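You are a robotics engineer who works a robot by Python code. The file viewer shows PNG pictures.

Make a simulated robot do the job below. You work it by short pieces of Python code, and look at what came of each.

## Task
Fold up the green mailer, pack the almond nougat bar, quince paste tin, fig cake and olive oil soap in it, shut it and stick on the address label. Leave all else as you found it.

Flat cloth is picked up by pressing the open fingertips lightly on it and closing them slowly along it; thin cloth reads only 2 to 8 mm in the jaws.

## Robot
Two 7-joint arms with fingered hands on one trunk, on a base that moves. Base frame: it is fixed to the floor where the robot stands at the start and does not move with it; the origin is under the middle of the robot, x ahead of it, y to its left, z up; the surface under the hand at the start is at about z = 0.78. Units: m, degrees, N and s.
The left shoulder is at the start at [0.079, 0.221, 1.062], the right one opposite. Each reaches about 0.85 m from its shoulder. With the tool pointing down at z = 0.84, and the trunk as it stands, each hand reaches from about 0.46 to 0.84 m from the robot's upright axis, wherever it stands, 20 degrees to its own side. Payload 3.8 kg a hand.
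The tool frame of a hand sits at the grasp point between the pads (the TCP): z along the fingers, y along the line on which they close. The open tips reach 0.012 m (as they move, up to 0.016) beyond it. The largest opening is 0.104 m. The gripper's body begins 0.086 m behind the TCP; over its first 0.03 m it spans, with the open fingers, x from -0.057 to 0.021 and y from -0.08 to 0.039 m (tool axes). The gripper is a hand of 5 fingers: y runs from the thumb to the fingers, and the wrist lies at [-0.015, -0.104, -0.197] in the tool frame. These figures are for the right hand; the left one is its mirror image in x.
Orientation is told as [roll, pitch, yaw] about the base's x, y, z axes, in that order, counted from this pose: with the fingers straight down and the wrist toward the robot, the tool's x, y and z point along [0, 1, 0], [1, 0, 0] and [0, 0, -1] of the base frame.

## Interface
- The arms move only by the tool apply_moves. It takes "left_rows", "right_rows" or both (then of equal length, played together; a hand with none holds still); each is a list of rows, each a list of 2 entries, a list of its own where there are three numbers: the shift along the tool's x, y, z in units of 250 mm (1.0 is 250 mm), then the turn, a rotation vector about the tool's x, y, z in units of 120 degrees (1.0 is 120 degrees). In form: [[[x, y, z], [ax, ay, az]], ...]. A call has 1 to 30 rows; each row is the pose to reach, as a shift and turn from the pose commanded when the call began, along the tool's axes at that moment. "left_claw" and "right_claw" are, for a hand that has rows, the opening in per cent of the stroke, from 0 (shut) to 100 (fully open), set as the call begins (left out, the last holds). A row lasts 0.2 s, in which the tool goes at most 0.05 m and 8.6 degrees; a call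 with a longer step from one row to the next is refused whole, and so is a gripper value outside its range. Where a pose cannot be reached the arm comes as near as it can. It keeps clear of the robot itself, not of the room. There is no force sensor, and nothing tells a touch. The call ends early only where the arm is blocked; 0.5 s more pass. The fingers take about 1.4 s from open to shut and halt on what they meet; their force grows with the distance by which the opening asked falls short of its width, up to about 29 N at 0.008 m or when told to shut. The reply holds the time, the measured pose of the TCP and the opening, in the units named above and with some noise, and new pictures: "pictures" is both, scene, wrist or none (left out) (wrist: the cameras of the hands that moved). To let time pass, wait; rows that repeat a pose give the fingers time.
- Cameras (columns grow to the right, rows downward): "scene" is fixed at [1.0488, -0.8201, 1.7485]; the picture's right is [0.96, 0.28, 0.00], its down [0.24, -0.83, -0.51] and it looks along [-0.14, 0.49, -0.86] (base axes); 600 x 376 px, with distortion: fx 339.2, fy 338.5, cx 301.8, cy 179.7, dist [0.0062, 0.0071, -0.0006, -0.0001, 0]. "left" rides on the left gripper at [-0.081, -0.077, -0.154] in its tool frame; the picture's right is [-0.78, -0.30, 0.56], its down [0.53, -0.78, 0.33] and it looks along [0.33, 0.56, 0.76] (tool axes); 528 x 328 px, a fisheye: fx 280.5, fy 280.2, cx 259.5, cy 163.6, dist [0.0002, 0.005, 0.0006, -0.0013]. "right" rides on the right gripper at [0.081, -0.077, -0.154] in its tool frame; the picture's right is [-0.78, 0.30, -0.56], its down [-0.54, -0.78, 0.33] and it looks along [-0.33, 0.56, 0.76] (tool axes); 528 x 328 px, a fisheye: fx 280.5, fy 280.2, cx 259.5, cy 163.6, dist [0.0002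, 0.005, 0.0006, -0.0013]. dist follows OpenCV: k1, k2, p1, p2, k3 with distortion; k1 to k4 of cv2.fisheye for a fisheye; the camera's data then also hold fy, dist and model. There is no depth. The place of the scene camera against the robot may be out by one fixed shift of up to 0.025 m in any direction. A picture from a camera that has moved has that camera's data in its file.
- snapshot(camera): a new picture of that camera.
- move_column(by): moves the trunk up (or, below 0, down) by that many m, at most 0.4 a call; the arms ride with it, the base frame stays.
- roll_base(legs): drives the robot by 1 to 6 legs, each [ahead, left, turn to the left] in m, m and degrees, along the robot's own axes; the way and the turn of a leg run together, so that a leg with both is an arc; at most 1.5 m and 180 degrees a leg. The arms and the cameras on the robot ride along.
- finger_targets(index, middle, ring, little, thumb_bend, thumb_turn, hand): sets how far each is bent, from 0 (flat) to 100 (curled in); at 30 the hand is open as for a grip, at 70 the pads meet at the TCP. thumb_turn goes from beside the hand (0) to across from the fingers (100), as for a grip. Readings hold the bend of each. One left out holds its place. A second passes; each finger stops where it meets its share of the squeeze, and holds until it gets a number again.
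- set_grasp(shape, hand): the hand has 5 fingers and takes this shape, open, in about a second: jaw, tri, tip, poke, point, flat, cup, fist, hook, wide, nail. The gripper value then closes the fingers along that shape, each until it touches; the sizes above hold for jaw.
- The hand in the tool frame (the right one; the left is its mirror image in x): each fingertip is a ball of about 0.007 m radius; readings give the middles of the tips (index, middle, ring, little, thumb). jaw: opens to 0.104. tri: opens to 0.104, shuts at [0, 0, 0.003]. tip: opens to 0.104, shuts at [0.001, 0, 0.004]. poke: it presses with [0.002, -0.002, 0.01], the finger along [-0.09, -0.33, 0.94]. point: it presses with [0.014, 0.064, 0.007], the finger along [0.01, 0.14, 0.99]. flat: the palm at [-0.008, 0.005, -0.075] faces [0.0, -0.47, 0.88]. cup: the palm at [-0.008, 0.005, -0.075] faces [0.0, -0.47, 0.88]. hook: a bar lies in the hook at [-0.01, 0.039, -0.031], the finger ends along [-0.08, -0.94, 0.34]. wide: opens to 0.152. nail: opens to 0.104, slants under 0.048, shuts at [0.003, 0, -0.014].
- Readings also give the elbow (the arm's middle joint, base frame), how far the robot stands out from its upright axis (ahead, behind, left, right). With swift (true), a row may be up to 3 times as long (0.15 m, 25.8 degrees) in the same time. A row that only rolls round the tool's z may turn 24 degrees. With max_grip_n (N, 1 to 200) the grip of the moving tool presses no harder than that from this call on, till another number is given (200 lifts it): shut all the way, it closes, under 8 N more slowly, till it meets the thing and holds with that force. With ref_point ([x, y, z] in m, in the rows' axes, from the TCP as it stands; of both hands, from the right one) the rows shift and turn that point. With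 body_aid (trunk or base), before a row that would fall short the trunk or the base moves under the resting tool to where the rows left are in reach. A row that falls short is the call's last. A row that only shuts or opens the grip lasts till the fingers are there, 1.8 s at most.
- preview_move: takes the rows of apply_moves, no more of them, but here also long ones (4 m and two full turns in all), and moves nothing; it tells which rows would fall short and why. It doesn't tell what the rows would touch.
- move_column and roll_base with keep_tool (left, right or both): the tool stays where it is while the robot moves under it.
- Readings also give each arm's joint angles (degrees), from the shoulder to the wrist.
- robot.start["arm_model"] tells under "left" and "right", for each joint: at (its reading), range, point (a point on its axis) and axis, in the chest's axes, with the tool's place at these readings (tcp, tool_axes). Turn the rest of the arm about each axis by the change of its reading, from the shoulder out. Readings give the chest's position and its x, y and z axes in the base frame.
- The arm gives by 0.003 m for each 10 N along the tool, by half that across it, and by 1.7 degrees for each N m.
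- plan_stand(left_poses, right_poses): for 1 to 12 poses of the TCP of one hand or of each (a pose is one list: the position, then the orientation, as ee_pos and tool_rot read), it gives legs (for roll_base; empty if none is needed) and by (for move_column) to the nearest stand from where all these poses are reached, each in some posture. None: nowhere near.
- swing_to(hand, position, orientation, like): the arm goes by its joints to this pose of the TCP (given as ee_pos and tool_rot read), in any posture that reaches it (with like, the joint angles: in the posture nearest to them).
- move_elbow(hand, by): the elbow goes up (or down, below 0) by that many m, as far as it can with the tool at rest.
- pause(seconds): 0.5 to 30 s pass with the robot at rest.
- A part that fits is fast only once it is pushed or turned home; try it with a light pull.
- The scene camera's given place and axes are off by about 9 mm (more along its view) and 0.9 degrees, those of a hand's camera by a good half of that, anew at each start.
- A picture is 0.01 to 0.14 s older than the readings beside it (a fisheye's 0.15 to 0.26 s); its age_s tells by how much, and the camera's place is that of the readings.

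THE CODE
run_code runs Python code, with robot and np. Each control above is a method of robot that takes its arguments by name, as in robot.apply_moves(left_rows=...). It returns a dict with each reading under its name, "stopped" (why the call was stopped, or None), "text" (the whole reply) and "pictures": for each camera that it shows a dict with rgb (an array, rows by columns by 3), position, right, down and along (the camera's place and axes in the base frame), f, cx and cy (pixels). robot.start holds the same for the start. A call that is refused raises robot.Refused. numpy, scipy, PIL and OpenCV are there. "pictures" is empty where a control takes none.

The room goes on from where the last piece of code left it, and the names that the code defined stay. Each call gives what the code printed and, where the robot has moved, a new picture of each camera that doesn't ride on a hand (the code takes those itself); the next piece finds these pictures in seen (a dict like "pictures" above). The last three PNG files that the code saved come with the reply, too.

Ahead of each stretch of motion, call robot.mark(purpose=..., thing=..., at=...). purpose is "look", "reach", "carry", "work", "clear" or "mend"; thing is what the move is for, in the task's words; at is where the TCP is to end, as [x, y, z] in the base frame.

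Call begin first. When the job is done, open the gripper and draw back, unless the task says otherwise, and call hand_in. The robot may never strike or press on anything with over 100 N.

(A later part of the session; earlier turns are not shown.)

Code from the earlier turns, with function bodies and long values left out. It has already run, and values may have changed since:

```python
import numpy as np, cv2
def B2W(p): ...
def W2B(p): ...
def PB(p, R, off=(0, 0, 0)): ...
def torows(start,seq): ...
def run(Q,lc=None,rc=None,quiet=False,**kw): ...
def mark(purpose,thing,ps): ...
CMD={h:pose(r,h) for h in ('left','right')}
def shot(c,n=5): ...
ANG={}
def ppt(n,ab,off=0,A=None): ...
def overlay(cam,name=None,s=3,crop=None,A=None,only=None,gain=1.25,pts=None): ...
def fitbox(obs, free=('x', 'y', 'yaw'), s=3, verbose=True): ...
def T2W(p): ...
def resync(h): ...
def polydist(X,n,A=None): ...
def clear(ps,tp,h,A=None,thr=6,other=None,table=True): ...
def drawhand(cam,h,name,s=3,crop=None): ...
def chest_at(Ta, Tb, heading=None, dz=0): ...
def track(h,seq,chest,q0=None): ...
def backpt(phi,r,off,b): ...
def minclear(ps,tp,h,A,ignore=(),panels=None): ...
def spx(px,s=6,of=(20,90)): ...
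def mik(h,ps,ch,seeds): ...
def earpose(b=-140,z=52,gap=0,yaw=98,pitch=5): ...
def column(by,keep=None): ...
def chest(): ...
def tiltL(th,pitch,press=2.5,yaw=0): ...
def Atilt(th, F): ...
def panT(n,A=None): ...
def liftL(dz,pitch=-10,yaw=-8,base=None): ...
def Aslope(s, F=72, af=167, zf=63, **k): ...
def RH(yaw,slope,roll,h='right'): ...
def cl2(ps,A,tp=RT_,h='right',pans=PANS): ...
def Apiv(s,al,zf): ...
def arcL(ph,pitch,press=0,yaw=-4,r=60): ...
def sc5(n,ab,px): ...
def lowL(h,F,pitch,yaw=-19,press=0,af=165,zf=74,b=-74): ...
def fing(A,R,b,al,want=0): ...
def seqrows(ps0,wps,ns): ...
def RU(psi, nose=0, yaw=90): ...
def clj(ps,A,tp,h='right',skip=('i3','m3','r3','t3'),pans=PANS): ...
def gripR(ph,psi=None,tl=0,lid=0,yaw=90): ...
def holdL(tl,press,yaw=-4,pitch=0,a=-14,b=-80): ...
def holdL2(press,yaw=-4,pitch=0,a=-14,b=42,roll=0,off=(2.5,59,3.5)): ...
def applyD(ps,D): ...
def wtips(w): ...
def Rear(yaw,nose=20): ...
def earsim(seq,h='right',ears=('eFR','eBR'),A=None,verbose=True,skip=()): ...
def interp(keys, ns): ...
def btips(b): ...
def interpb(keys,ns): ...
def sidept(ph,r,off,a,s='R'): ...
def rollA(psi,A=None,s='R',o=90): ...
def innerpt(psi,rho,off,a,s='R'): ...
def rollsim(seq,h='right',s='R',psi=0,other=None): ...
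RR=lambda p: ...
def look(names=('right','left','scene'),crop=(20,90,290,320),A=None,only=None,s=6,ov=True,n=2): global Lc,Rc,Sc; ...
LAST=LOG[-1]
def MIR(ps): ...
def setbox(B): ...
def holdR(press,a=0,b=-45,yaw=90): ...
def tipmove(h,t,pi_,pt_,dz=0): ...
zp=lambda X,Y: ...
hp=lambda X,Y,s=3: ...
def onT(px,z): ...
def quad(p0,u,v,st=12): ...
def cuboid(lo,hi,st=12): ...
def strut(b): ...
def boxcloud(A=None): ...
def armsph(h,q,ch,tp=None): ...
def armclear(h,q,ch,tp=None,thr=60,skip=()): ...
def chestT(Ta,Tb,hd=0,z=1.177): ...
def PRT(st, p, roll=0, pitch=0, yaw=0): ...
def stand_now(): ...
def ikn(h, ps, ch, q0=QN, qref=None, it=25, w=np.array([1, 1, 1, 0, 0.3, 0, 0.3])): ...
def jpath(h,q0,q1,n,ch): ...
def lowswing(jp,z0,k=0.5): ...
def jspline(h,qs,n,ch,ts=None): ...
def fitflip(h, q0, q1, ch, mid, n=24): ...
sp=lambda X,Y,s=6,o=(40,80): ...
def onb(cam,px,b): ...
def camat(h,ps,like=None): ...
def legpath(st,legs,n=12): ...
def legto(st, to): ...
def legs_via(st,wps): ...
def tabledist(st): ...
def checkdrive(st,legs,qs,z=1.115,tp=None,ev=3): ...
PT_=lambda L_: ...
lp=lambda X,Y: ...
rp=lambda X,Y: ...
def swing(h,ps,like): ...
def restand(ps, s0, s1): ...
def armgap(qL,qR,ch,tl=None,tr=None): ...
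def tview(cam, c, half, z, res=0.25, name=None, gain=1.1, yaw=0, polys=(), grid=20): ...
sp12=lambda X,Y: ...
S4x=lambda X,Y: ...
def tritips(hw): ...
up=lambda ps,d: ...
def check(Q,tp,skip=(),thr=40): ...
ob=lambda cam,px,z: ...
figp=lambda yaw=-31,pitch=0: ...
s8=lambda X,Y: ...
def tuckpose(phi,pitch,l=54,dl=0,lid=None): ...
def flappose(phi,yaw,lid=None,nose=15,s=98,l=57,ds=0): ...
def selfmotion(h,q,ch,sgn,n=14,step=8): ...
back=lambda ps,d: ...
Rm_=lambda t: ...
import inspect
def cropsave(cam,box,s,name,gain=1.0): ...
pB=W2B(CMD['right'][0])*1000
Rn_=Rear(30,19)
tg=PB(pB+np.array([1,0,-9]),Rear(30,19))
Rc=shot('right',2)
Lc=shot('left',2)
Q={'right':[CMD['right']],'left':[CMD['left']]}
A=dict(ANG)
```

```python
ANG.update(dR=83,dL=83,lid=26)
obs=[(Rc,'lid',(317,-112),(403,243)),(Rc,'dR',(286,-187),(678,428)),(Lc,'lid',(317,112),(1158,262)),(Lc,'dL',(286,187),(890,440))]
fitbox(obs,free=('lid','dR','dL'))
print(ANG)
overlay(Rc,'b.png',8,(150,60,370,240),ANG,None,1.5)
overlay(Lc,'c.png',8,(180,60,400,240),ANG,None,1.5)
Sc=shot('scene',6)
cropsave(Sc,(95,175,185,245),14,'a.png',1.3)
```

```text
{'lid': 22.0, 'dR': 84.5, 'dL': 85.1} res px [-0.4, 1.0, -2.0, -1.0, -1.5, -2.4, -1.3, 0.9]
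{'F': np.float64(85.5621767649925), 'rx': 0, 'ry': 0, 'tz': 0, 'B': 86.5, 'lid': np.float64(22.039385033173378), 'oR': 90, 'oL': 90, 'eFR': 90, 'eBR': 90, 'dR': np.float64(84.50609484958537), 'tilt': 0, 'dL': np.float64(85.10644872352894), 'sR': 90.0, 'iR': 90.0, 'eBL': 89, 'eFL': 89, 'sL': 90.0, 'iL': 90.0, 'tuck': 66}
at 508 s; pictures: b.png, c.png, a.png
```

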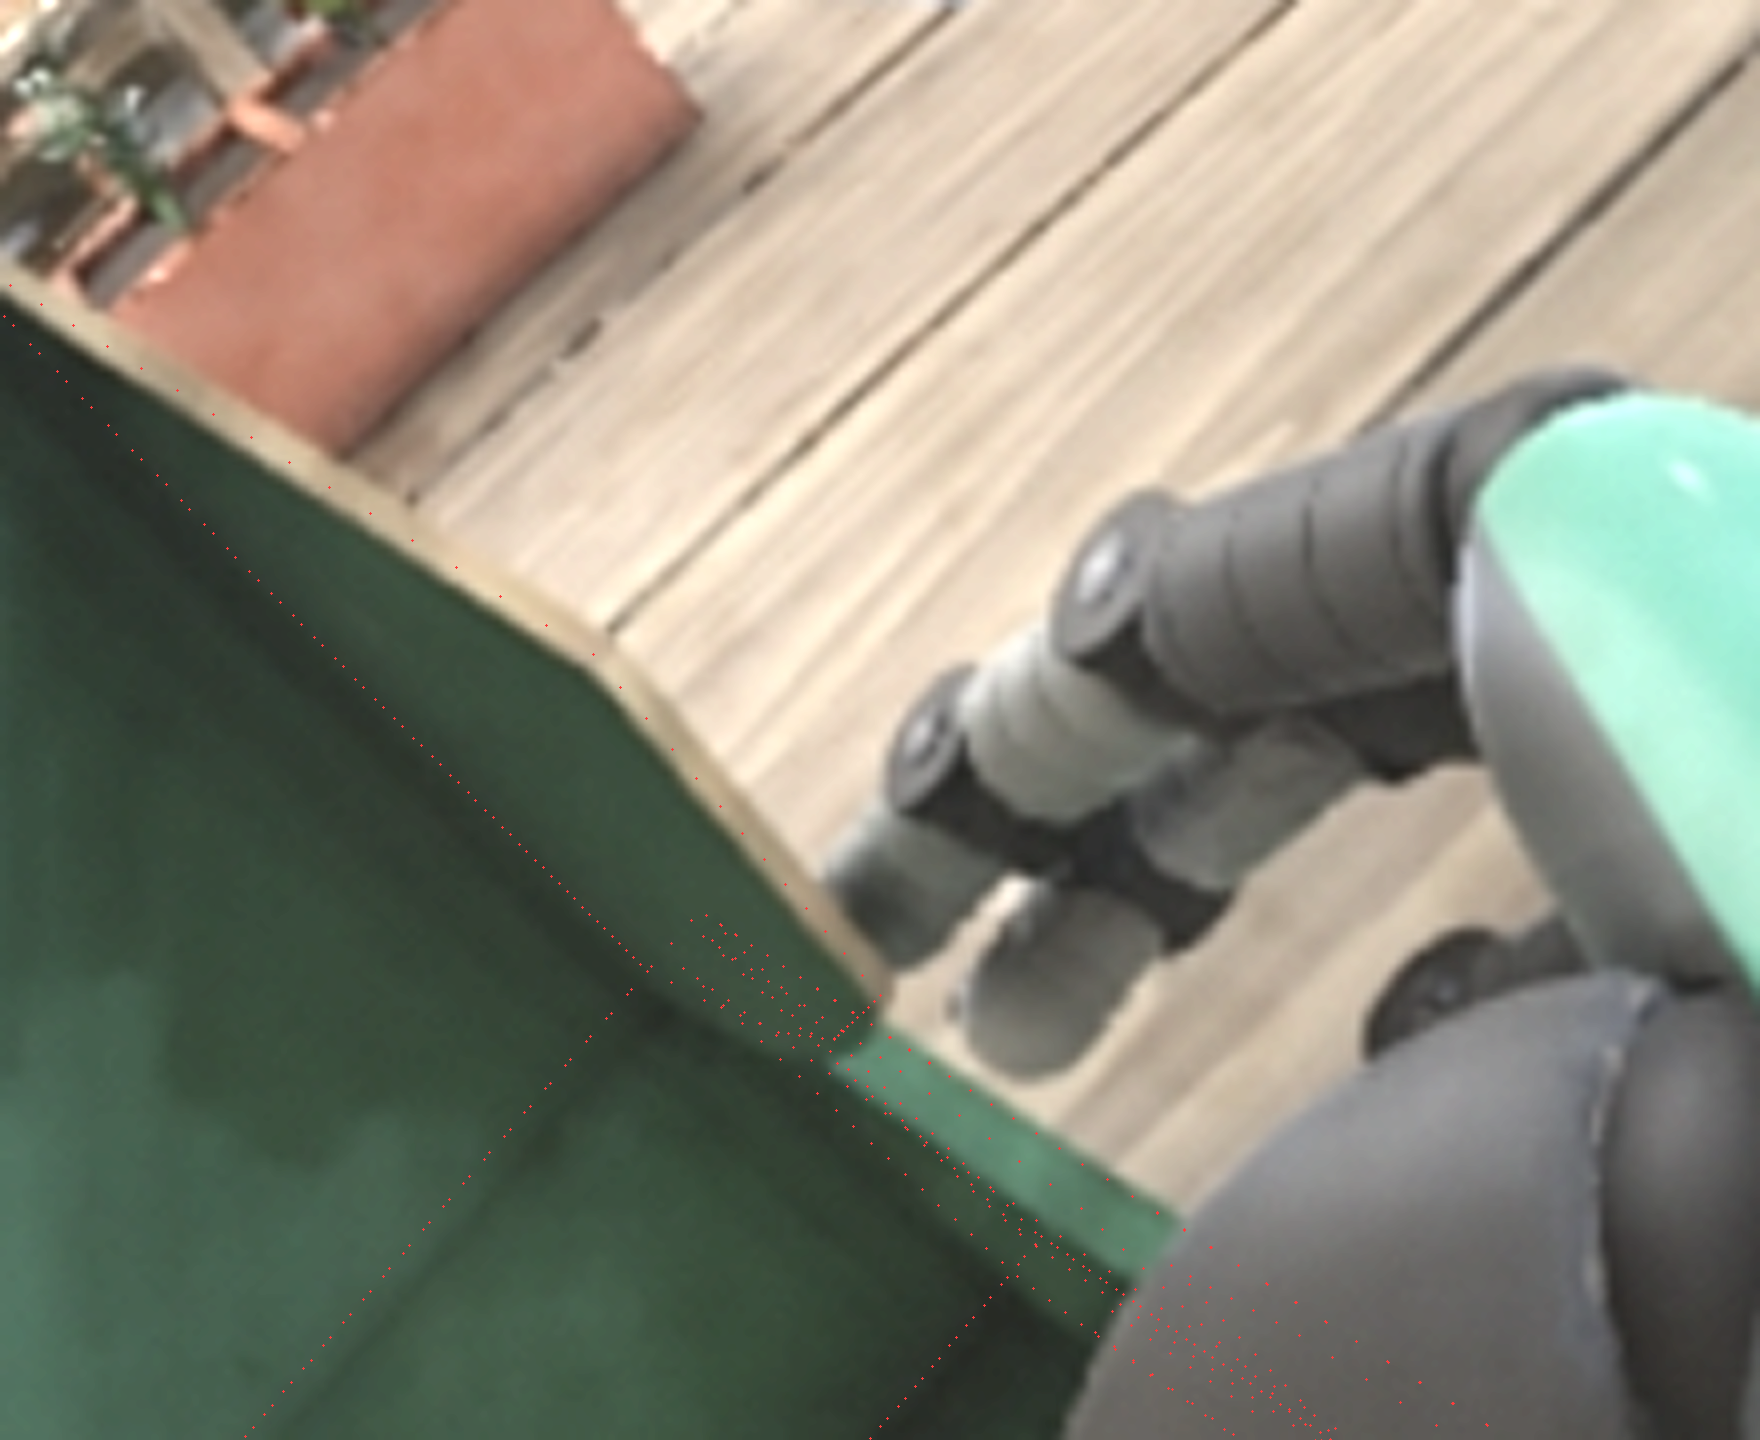

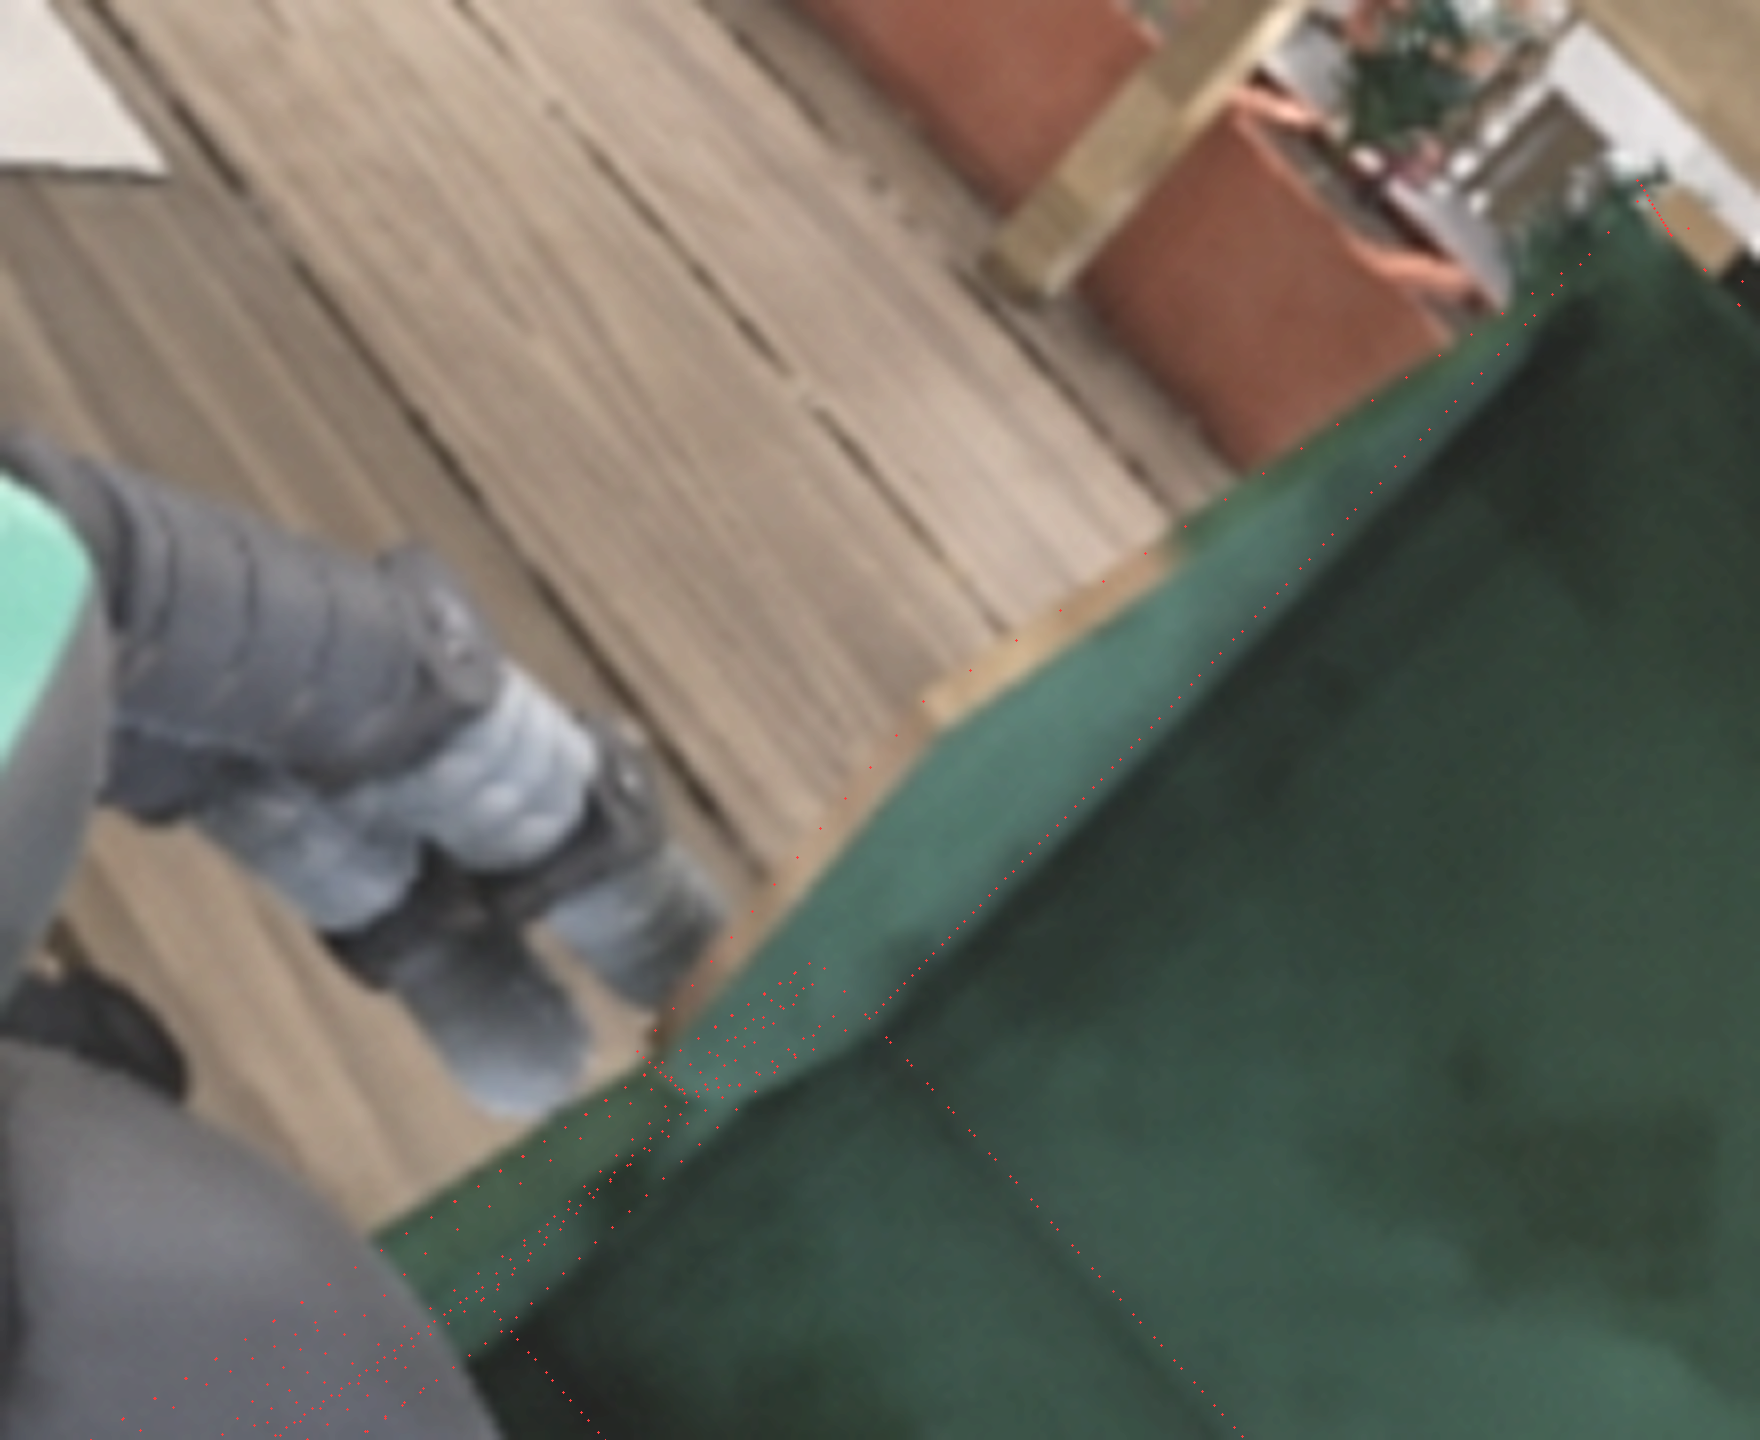

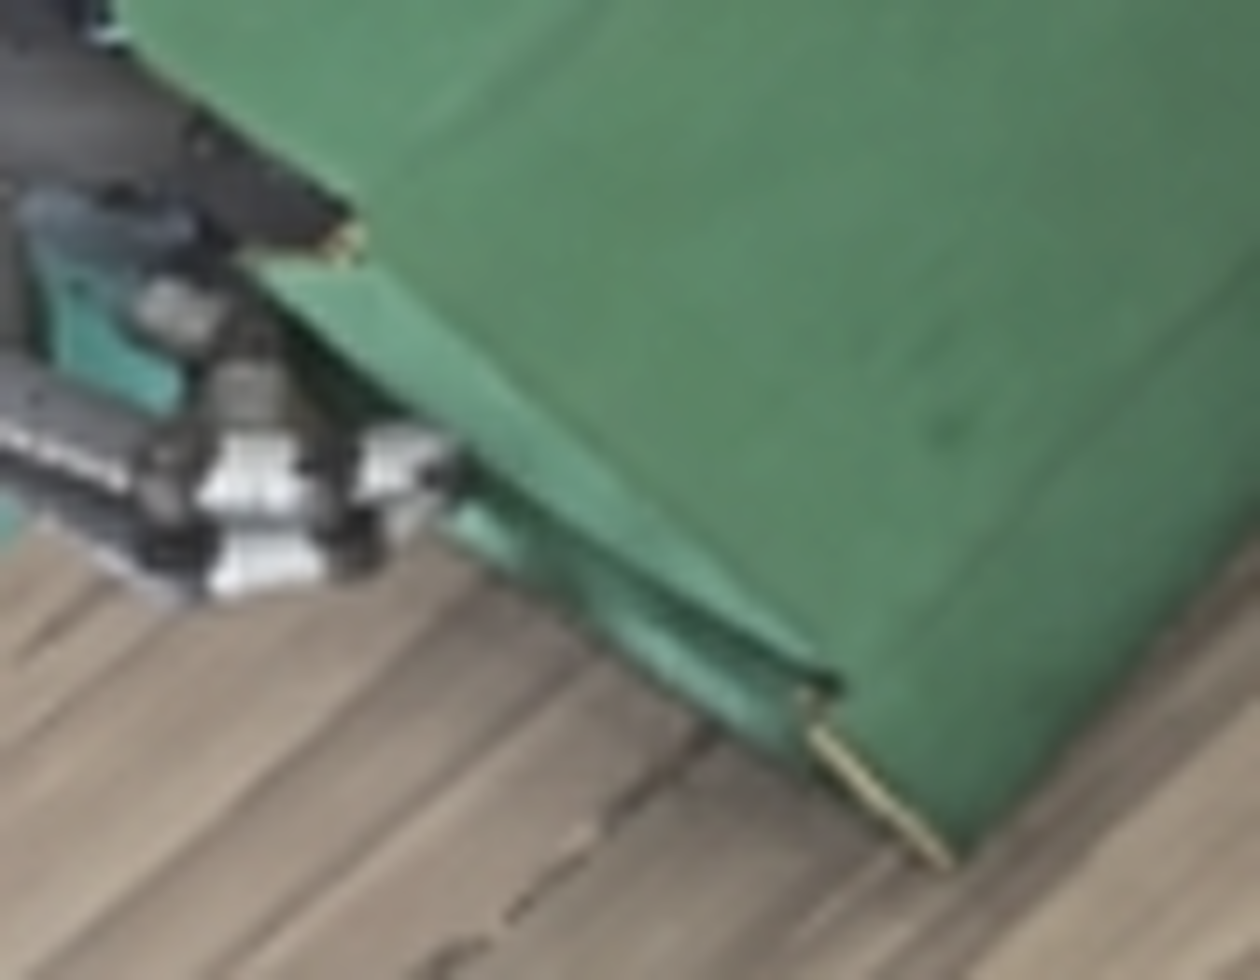

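```python
resync('right');resync('left')
TT=tritips(6); print(np.round(TT,1))
THUMB=np.array([0,-7,2.3])
def pushflap(phi,lid,yaw,nose=15,s=120,l=28,gap=0):
    A=dict(ANG); A.update(dR=phi,dL=phi,lid=lid)
    p0=ppt('dR',(163+s,-112-l),0,A); p1=ppt('dR',(163+s,-112-l),1,A)
    n_=p1-p0
    if n_[1]>0: n_=-n_
    c_=p0+n_*(8.5+gap)
    R_=Rear(yaw,nose)
    pw=B2W(c_/1000)-R_@THUMB/1000
    return (pw,R_),A
ch=chest()
W=[PB((-36,-135,128),Rear(38,18)),PB((-32,-172,150),Rear(50,17)),PB((-5,-172,178),Rear(62,16))]
prof3=[(64,22,68,10),(80,22,68,0),(96,22,68,0),(110,23,68,0),(110,30,68,0),(110,38,68,0),(110,46,68,0),(110,54,68,0),(108,62,68,0)]
q=np.array(LAST['right_joint angles'])
A0=dict(ANG);A0.update(dR=64,dL=64)
for w_,hw_ in zip(W,(18,10,6)):
    print(np.round(W2B(w_[0])*1000),clear(w_,tritips(hw_),'right',A0,thr=12))
PF=[]
for ph_,ld_,yw_,gp_ in prof3:
    ps_,A_=pushflap(ph_,ld_,yw_,gap=gp_)
    PF.append(ps_)
    print(ph_,ld_,np.round(W2B(ps_[0])*1000,1),clear(ps_,tritips(6),'right',A_,thr=8))
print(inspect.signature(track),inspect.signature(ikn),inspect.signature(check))
```

```text
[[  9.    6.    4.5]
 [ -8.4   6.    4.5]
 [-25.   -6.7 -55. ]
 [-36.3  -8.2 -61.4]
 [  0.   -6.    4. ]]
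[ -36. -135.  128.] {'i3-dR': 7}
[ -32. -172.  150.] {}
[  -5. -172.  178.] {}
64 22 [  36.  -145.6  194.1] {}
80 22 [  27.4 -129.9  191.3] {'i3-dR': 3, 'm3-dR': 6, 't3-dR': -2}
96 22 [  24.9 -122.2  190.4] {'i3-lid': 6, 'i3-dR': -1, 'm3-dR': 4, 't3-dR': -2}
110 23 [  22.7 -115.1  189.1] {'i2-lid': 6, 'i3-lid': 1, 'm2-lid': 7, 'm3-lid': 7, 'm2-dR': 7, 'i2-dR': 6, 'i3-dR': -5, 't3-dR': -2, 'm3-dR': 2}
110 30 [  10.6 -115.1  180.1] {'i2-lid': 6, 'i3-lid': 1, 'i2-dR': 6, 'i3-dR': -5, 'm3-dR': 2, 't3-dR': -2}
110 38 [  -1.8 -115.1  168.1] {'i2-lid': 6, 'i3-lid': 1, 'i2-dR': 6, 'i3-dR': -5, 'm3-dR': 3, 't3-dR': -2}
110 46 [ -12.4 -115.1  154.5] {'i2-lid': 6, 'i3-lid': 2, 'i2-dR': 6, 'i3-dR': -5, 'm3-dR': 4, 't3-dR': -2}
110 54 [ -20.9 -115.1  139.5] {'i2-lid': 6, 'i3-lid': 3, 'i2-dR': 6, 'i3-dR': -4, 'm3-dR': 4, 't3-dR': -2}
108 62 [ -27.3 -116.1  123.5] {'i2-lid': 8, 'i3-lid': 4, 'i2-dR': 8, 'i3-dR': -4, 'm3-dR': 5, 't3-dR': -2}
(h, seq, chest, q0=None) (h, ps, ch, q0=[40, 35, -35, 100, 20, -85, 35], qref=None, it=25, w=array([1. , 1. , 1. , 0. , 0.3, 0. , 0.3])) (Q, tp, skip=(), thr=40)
at 508 s; pictures: none, as the robot has not moved
```

```python
TS=np.array([[8.8,5.8,4.2],[-8,5.8,3.6],[0,-6.5,2.5]])
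def pushflap(phi,lid,yaw,nose=15,s=118,l=35,gap=0,verbose=False):
    A=dict(ANG); A.update(dR=phi,dL=phi,lid=lid)
    p0=ppt('dR',(163+s,-112-l),0,A); p1=ppt('dR',(163+s,-112-l),1,A)
    es=ppt('dR',(164+s,-112-l),0,A)-p0; el=ppt('dR',(163+s,-113-l),0,A)-p0
    n_=p1-p0
    if n_[1]>0: n_=-n_
    R_=Rear(yaw,nose)
    Rbx=np.array([W2B(B2W(np.zeros(3))+R_[:,i]) for i in range(3)]).T
    tb=TS@Rbx.T
    d_=tb@n_
    tcp=p0-tb[2]+n_*(8.5+gap+d_[2]-d_.min())
    if verbose: print('   tips s,l,d',np.round([[s+(tcp+t_-p0)@es,l+(tcp+t_-p0)@el,(tcp+t_-p0)@n_-8.5] for t_ in tb],1).tolist())
    return PB(tcp,R_),A
for yw_ in (45,55,65):
  for ld_ in (23,62):
    ps_,A_=pushflap(102,ld_,yw_,verbose=True); print(yw_,ld_,np.round(W2B(ps_[0])*1000,1),clear(ps_,tritips(6),'right',A_,thr=8))
```

```text
tips s,l,d [[121.8, 20.6, 3.0], [107.8, 28.3, 8.2], [118.0, 35.0, 0.0]]
45 23 [  14.2 -119.3  185. ] {'i3-dR': 3, 'm3-dR': 8, 't3-dR': -2}
   tips s,l,d [[112.4, 21.2, 3.1], [107.0, 35.6, 9.8], [118.0, 35.0, -0.0]]
45 62 [ -31.9 -119.3  116.7] {'i3-dR': 3, 't3-dR': -1}
   tips s,l,d [[121.5, 20.2, 0.8], [107.3, 27.2, 6.4], [118.0, 35.0, 0.0]]
55 23 [  15.2 -118.7  185. ] {'i3-dR': 1, 'm3-dR': 6, 't3-dR': -2}
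   tips s,l,d [[111.7, 21.2, 1.0], [105.7, 35.2, 8.1], [118.0, 35.0, -0.0]]
55 62 [ -30.9 -118.7  116.7] {'i3-dR': 1, 'm3-dR': 8, 't3-dR': -2}
   tips s,l,d [[121.3, 20.2, 0.0], [106.9, 26.5, 5.9], [118.0, 35.0, 1.5]]
65 23 [  15.9 -119.4  184.9] {'i3-dR': 0, 'm3-dR': 5, 't3-dR': -1}
   tips s,l,d [[111.3, 21.4, -0.0], [104.7, 34.9, 7.4], [118.0, 35.0, 1.2]]
65 62 [ -30.1 -119.2  116.5] {'i3-dR': 0, 'm3-dR': 7, 't3-dR': -1}
at 508 s; pictures: none, as the robot has not moved
```

```python
W=[PB((-36,-135,128),Rear(36,18)),PB((-32,-174,150),Rear(48,17)),PB((-6,-174,176),Rear(56,16))]
PF=[pushflap(64,22,58,gap=8)[0],pushflap(80,22,54)[0],pushflap(95,22,51)[0],pushflap(106,23,50)[0]]
for p_ in PF: print(np.round(W2B(p_[0])*1000,1))
A0=dict(ANG);A0.update(dR=64,dL=64)
print(clear(W[2],tritips(6),'right',A0,thr=12),clear(PF[0],tritips(6),'right',A0,thr=12))
wp=W+PF; ns=[2,2,2,2,2,1,2]
Q={'right':seqrows(CMD['right'],wp,ns),'left':seqrows(CMD['left'],[MIR(p_) for p_ in wp],ns)}
pv=robot.preview_move(left_rows=torows(CMD['left'],Q['left']),right_rows=torows(CMD['right'],Q['right']))
print(pv['text'][:200])
DR=[pushflap(106,ld_,50)[0] for ld_ in (31,39,47,55,63)]
pv=robot.preview_move(left_rows=torows(CMD['left'],Q['left']+[MIR(p_) for p_ in DR]),right_rows=torows(CMD['right'],Q['right']+DR))
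print(pv['text'][:200])
ch=chest()
for h_ in ('right','left'):
    q=np.array(LAST[h_+'_joint angles'])
    for p_ in wp+DR:
        p2=p_ if h_=='right' else MIR(p_)
        res=ikn(h_,p2,ch,q,q); q=res[0]
    print(h_,res)
```

```text
[  28.4 -147.7  190. ]
[  19.7 -132.2  187.2]
[  16.9 -123.4  186.4]
[  14.7 -116.6  185. ]
{} {'t3-dR': 7}
every row is in reach
left fingertips at the last pose, as now bent (base frame): [[0.553, -0.322, 0.972], [0.55, -0.317, 0.955], [0.491, -0.276, 0.955], [0.486, -0.269, 0.946], [0.498, -0.343, 0.964]
every row is in reach
left fingertips at the last pose, as now bent (base frame): [[0.508, -0.31, 0.902], [0.505, -0.305, 0.884], [0.446, -0.265, 0.885], [0.441, -0.257, 0.875], [0.452, -0.332, 0.893]
right (237, 129, [167, 144, 144, 141, 161, 22, 169])
left (195, 128, [167, 144, 144, 141, 161, 20, 169])
at 508 s; pictures: scene
```

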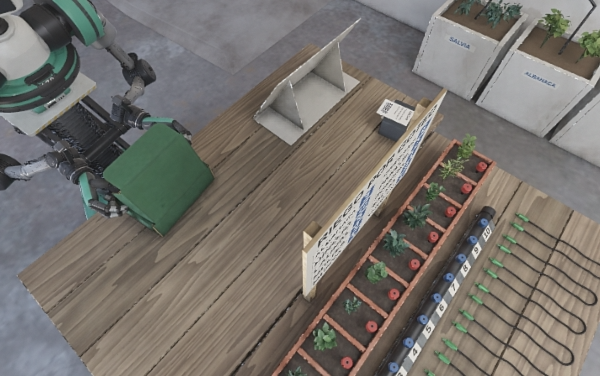

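```python
ok=True
for h_ in ('right','left'):
    q=np.array(LAST[h_+'_joint angles'])
    for p_ in wp+DR:
        p2=p_ if h_=='right' else MIR(p_)
        res=ikn(h_,p2,ch,q,q); q=np.array(res[2])
        if q[5]>-15 or res[0]>3: ok=False
    print(h_,res)
print(ok)
if ok:
    mark('mend','dust flaps of the green mailer',wp[-1])
    r=run(Q,lc=0,rc=0,max_grip_n=20)
    A=dict(ANG); A.update(dR=100,dL=100,lid=23)
    look(('right','left','scene'),crop=(90,110,250,250),A=A,s=6)
```

```text
right (0, 0, [0, 31, -8, 128, 5, -33, 105])
left (0, 0, [12, 32, -29, 127, -18, -44, 127])
True
MSG ["left joints allow a turn about the tool's z of: [330.0, -110.0]", "right joints allow a turn about the tool's z of: [120.0, -340.0]"]
right tcp [  16.  -118.   185.6] err [ 1.3 -1.4  0.6] [-0.2 -0.5 -0.3] w 0.0001 bend [66.0, 70.0, 95.0, 96.0, 70.0, 100.0] q [18.4, 39.5, -14.4, 125.7, 10.0, -43.3, 112.7]
   tips [[28.7, -119.8, 194.2], [20.8, -118.0, 176.8], [-28.6, -158.1, 176.4], [-35.9, -163.9, 166.5], [15.2, -114.3, 186.2]]
left tcp [ 14.5 117.4 186.2] err [-0.2  0.8  1.2] [ 0.2  0.1 -0.1] w 0.0 bend [66.0, 70.0, 95.0, 96.0, 70.0, 100.0] q [29.6, 34.3, -31.8, 124.9, -4.0, -52.8, 123.8]
   tips [[27.0, 121.0, 193.8], [19.2, 119.0, 174.9], [-28.9, 159.0, 176.1], [-36.8, 165.2, 167.3], [13.4, 113.8, 186.6]]
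at 512 s; pictures: scene, a.png, b.png, c.png
```

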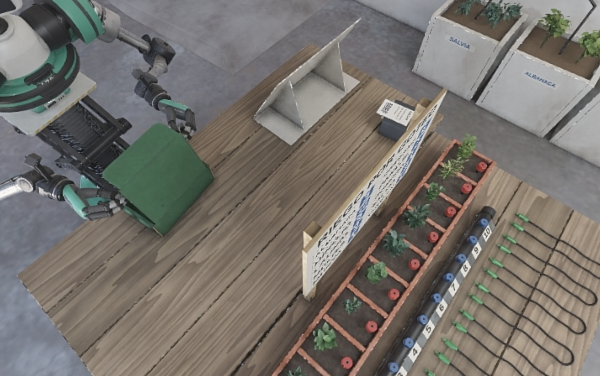

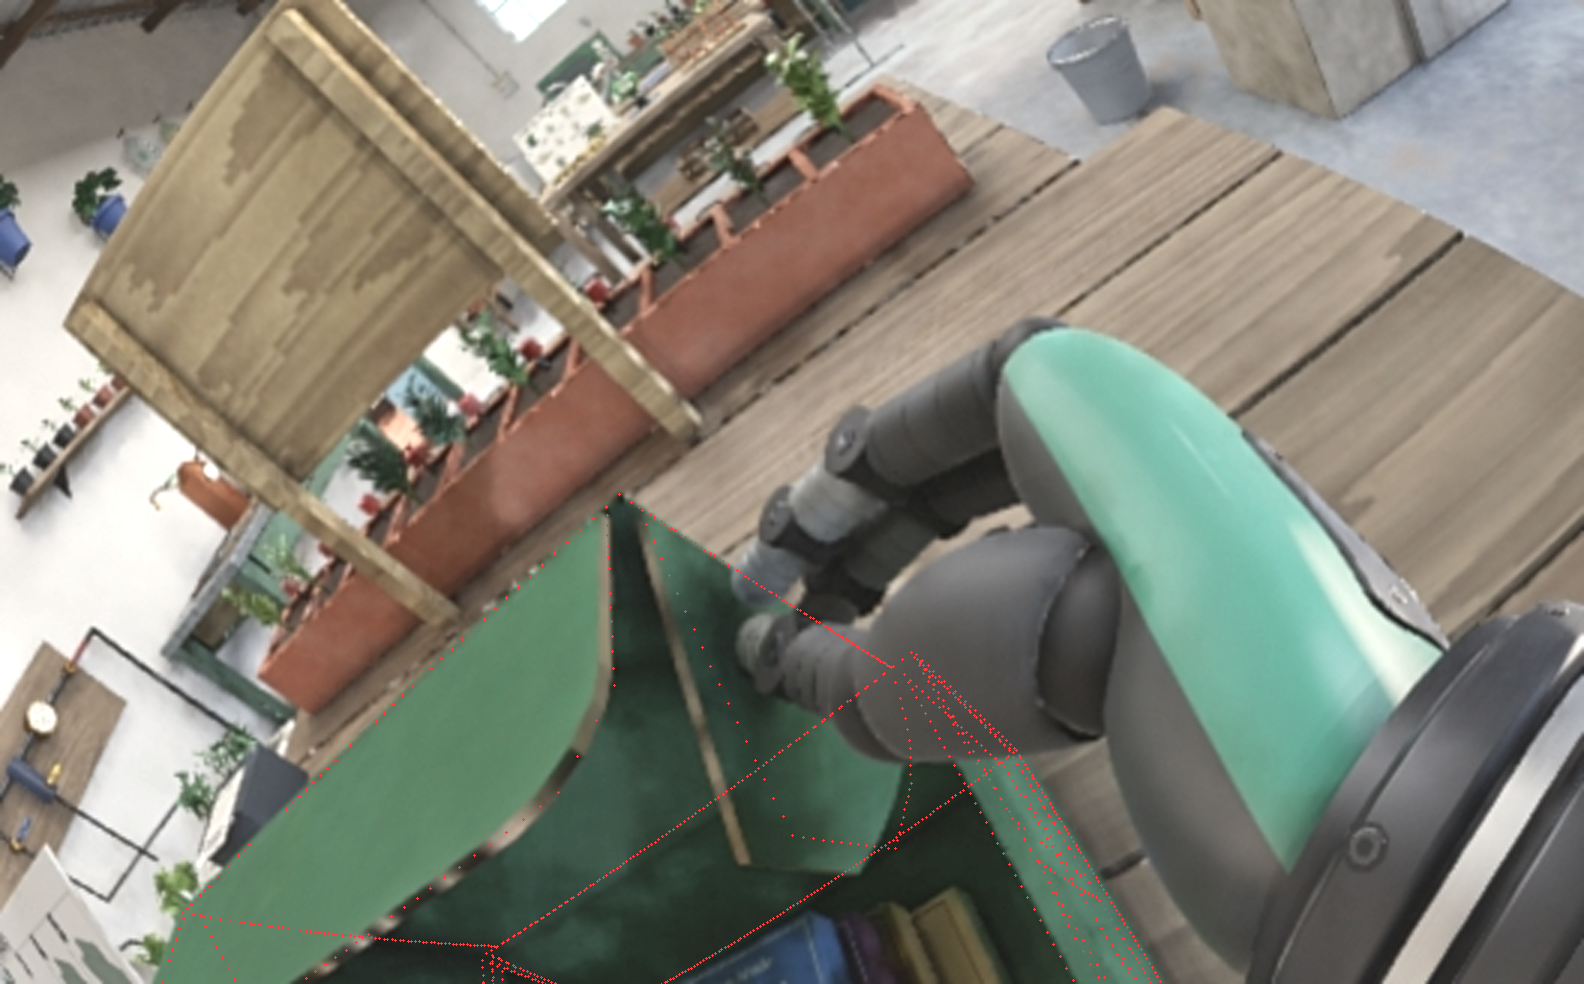

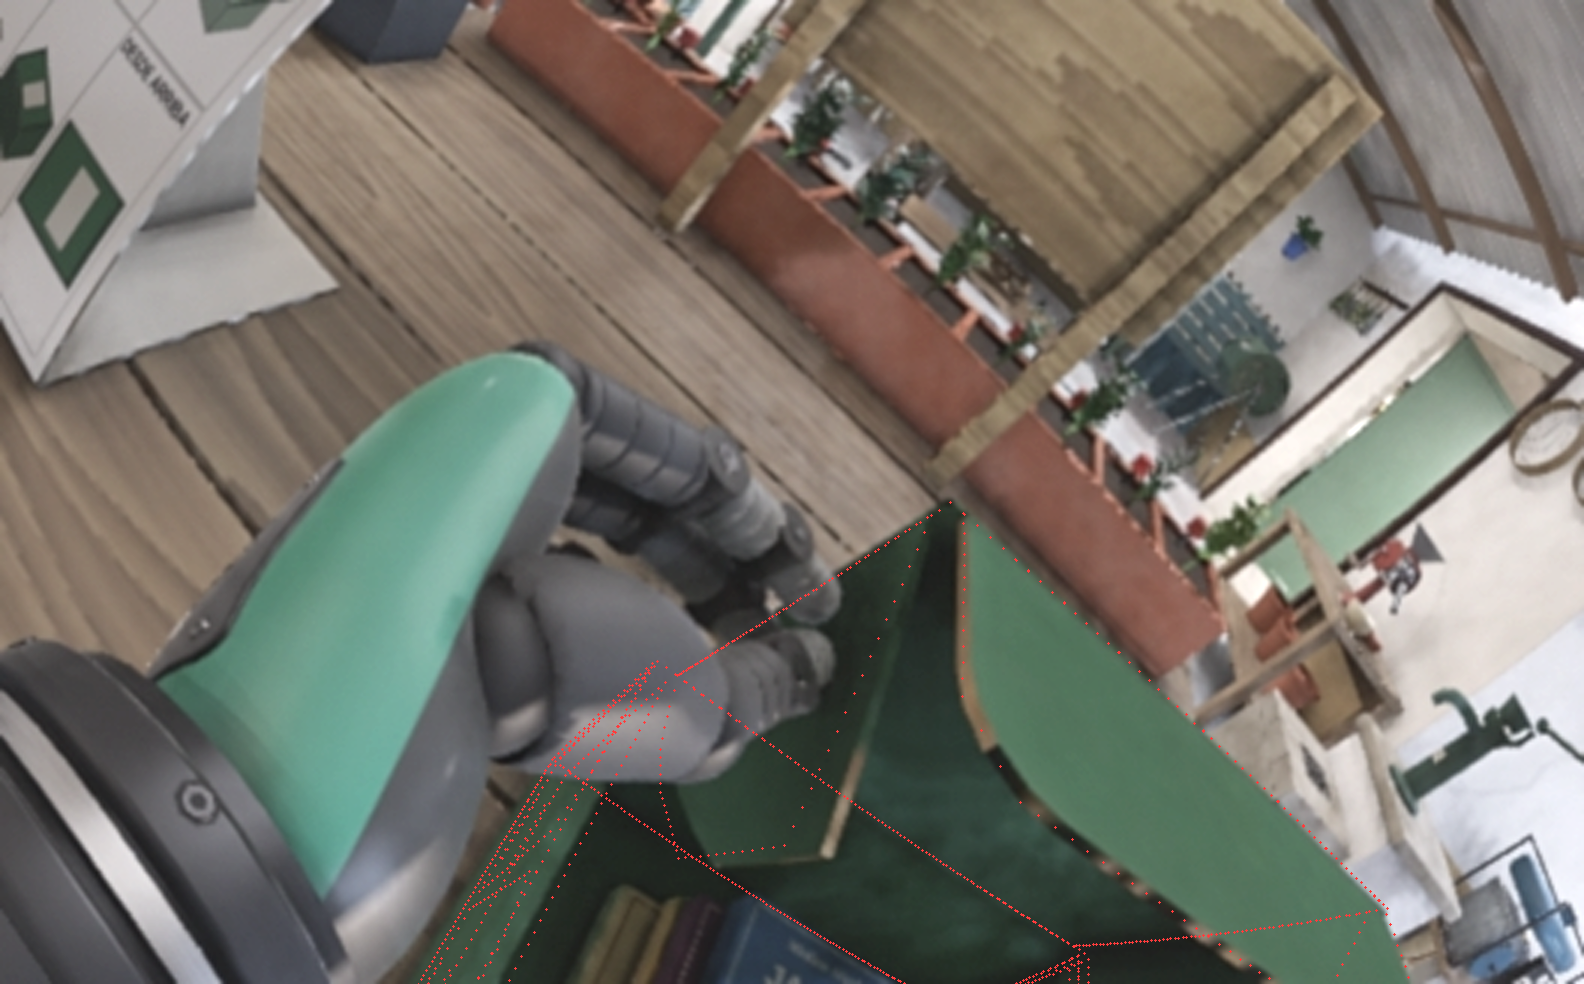

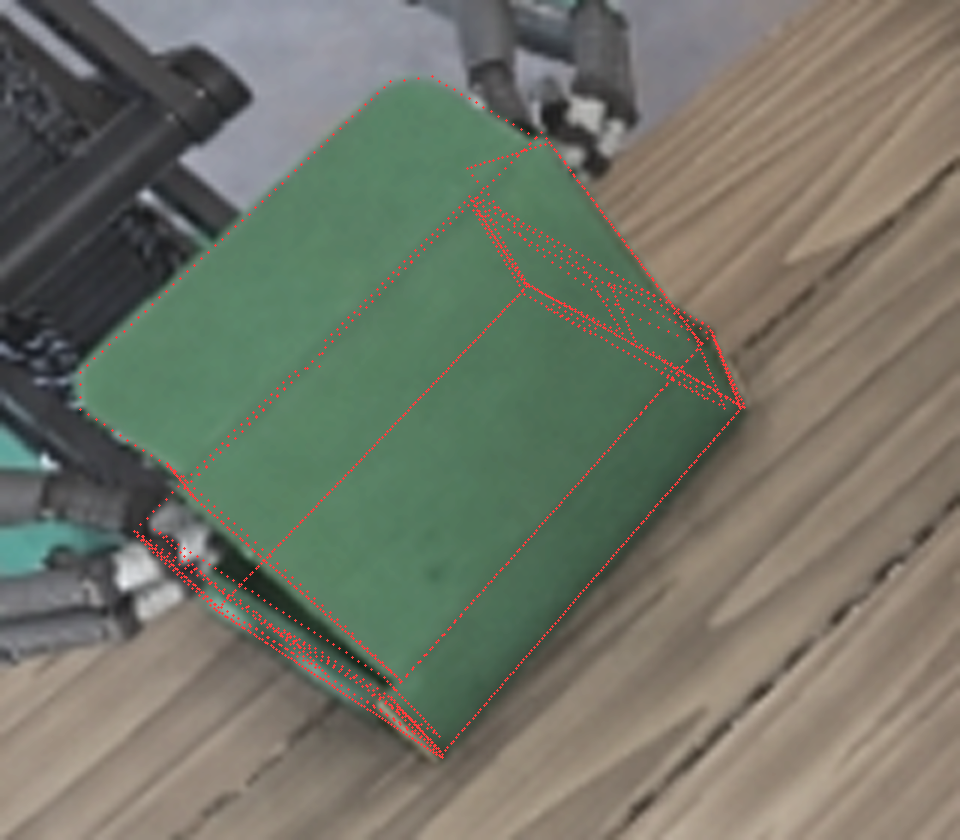

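```python
tr_=np.array(LAST['right_fingertips'])*1000; tl_=np.array(LAST['left_fingertips'])*1000
print(np.round(tr_,1),np.round(tl_,1))
tl_[:,0]*=-1
TS=((tr_+tl_)/2)[[0,1,4]]
for a_ in ((107,23,50),(107,28,62),(107,34,72),(107,42,75),(107,62,75)):
    ps_,A_=pushflap(*a_,verbose=True); print(a_,np.round(W2B(ps_[0])*1000,1))
```

```text
[[  9.6  11.8   4.1]
 [ -8.1   4.5   4.9]
 [-24.4  -7.2 -55.5]
 [-36.3  -9.1 -61.8]
 [  0.8  -2.1   1.7]] [[ -9.4  12.    3.5]
 [  9.8   4.8   5.1]
 [ 24.8  -6.5 -54.6]
 [ 35.9  -8.5 -61.8]
 [ -1.6  -3.    2.3]]
   tips s,l,d [[120.6, 18.5, 1.6], [106.1, 32.0, 3.7], [118.0, 35.0, -0.0]]
(107, 23, 50) [  11.8 -113.3  183.7]
   tips s,l,d [[118.8, 18.3, -0.0], [105.7, 32.6, 4.2], [118.0, 35.0, 1.6]]
(107, 28, 62) [   3.7 -114.6  176.8]
   tips s,l,d [[116.9, 18.8, 0.0], [105.4, 33.8, 5.9], [118.0, 35.0, 4.2]]
(107, 34, 72) [  -5.6 -116.8  167.3]
   tips s,l,d [[114.6, 19.3, -0.0], [105.3, 35.6, 6.7], [118.0, 35.0, 4.8]]
(107, 42, 75) [ -16.2 -117.3  153.6]
   tips s,l,d [[109.2, 21.4, -0.0], [106.5, 39.6, 7.3], [118.0, 35.0, 4.2]]
(107, 62, 75) [ -33.6 -116.7  114.5]
at 512 s; pictures: none, as the robot has not moved
```

```python
DR=[pushflap(107,ld_,yw_,l=33,gap=1.5)[0] for ld_,yw_ in ((28,58),(34,66),(42,70))]
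for p_ in DR: print(np.round(W2B(p_[0])*1000,1))
ns=[2,2,2]
Q={'right':seqrows(CMD['right'],DR,ns),'left':seqrows(CMD['left'],[MIR(p_) for p_ in DR],ns)}
ok=True
for h_ in ('right','left'):
    q=np.array(LAST[h_+'_joint angles'])
    for p_ in DR+[pushflap(107,62,70,l=33,gap=1.5)[0]]:
        p2=p_ if h_=='right' else MIR(p_)
        res=ikn(h_,p2,ch,q,q); q=np.array(res[2]); print(h_,res)
        if q[5]>-12 or res[0]>3: ok=False
print(ok)
```

```text
[   5.1 -115.7  177.5]
[  -4.2 -117.5  168.3]
[ -15.  -118.3  154.7]
right (0, 0, [17, 47, -13, 124, 25, -34, 106])
right (0, 0, [18, 55, -16, 120, 42, -24, 95])
right (0, 0, [17, 61, -19, 119, 53, -17, 88])
right (0, 0, [11, 60, -19, 119, 47, -12, 89])
left (0, 0, [28, 40, -30, 124, 6, -43, 120])
left (0, 0, [29, 46, -30, 122, 19, -33, 113])
left (0, 0, [28, 50, -31, 122, 24, -27, 109])
left (0, 0, [21, 49, -31, 121, 16, -23, 113])
True
at 512 s; pictures: none, as the robot has not moved
```

```python
DR=[pushflap(107,ld_,yw_,l=33,gap=1.2)[0] for ld_,yw_ in ((28,57),(34,62),(42,64))]
Q={'right':seqrows(CMD['right'],DR,ns),'left':seqrows(CMD['left'],[MIR(p_) for p_ in DR],ns)}
mark('work','lid of the green mailer',DR[-1])
r=run(Q)
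A=dict(ANG); A.update(dR=107,dL=107,lid=42)
look(('right','left','scene'),crop=(90,110,250,250),A=A,s=6)
```

```text
MSG ["left joints allow a turn about the tool's z of: [350.0, -120.0]", "right joints allow a turn about the tool's z of: [130.0, -360.0]"]
right tcp [ -15.1 -114.8  154. ] err [-0.1  1.9 -1.1] [-0.2 -0.4  0. ] w 0.0001 bend [68.0, 73.0, 100.0, 100.0, 70.0, 100.0] q [13.8, 55.5, -15.8, 122.7, 30.1, -22.8, 105.3]
   tips [[-5.1, -111.7, 161.2], [-18.0, -115.2, 145.1], [-49.6, -174.6, 147.9], [-53.6, -181.3, 137.1], [-10.7, -115.4, 156.0]]
left tcp [-15.8 115.9 154.2] err [-0.9 -0.8 -0.9] [-0.   0.1 -0.1] w 0.0 bend [70.0, 74.0, 100.0, 100.0, 70.0, 100.0] q [25.2, 46.2, -31.1, 124.4, 10.4, -33.8, 118.8]
   tips [[-7.3, 114.3, 162.1], [-22.3, 118.2, 144.3], [-51.0, 176.4, 146.6], [-54.8, 182.8, 136.4], [-10.7, 120.3, 153.7]]
at 514 s; pictures: scene, a.png, b.png, c.png
```

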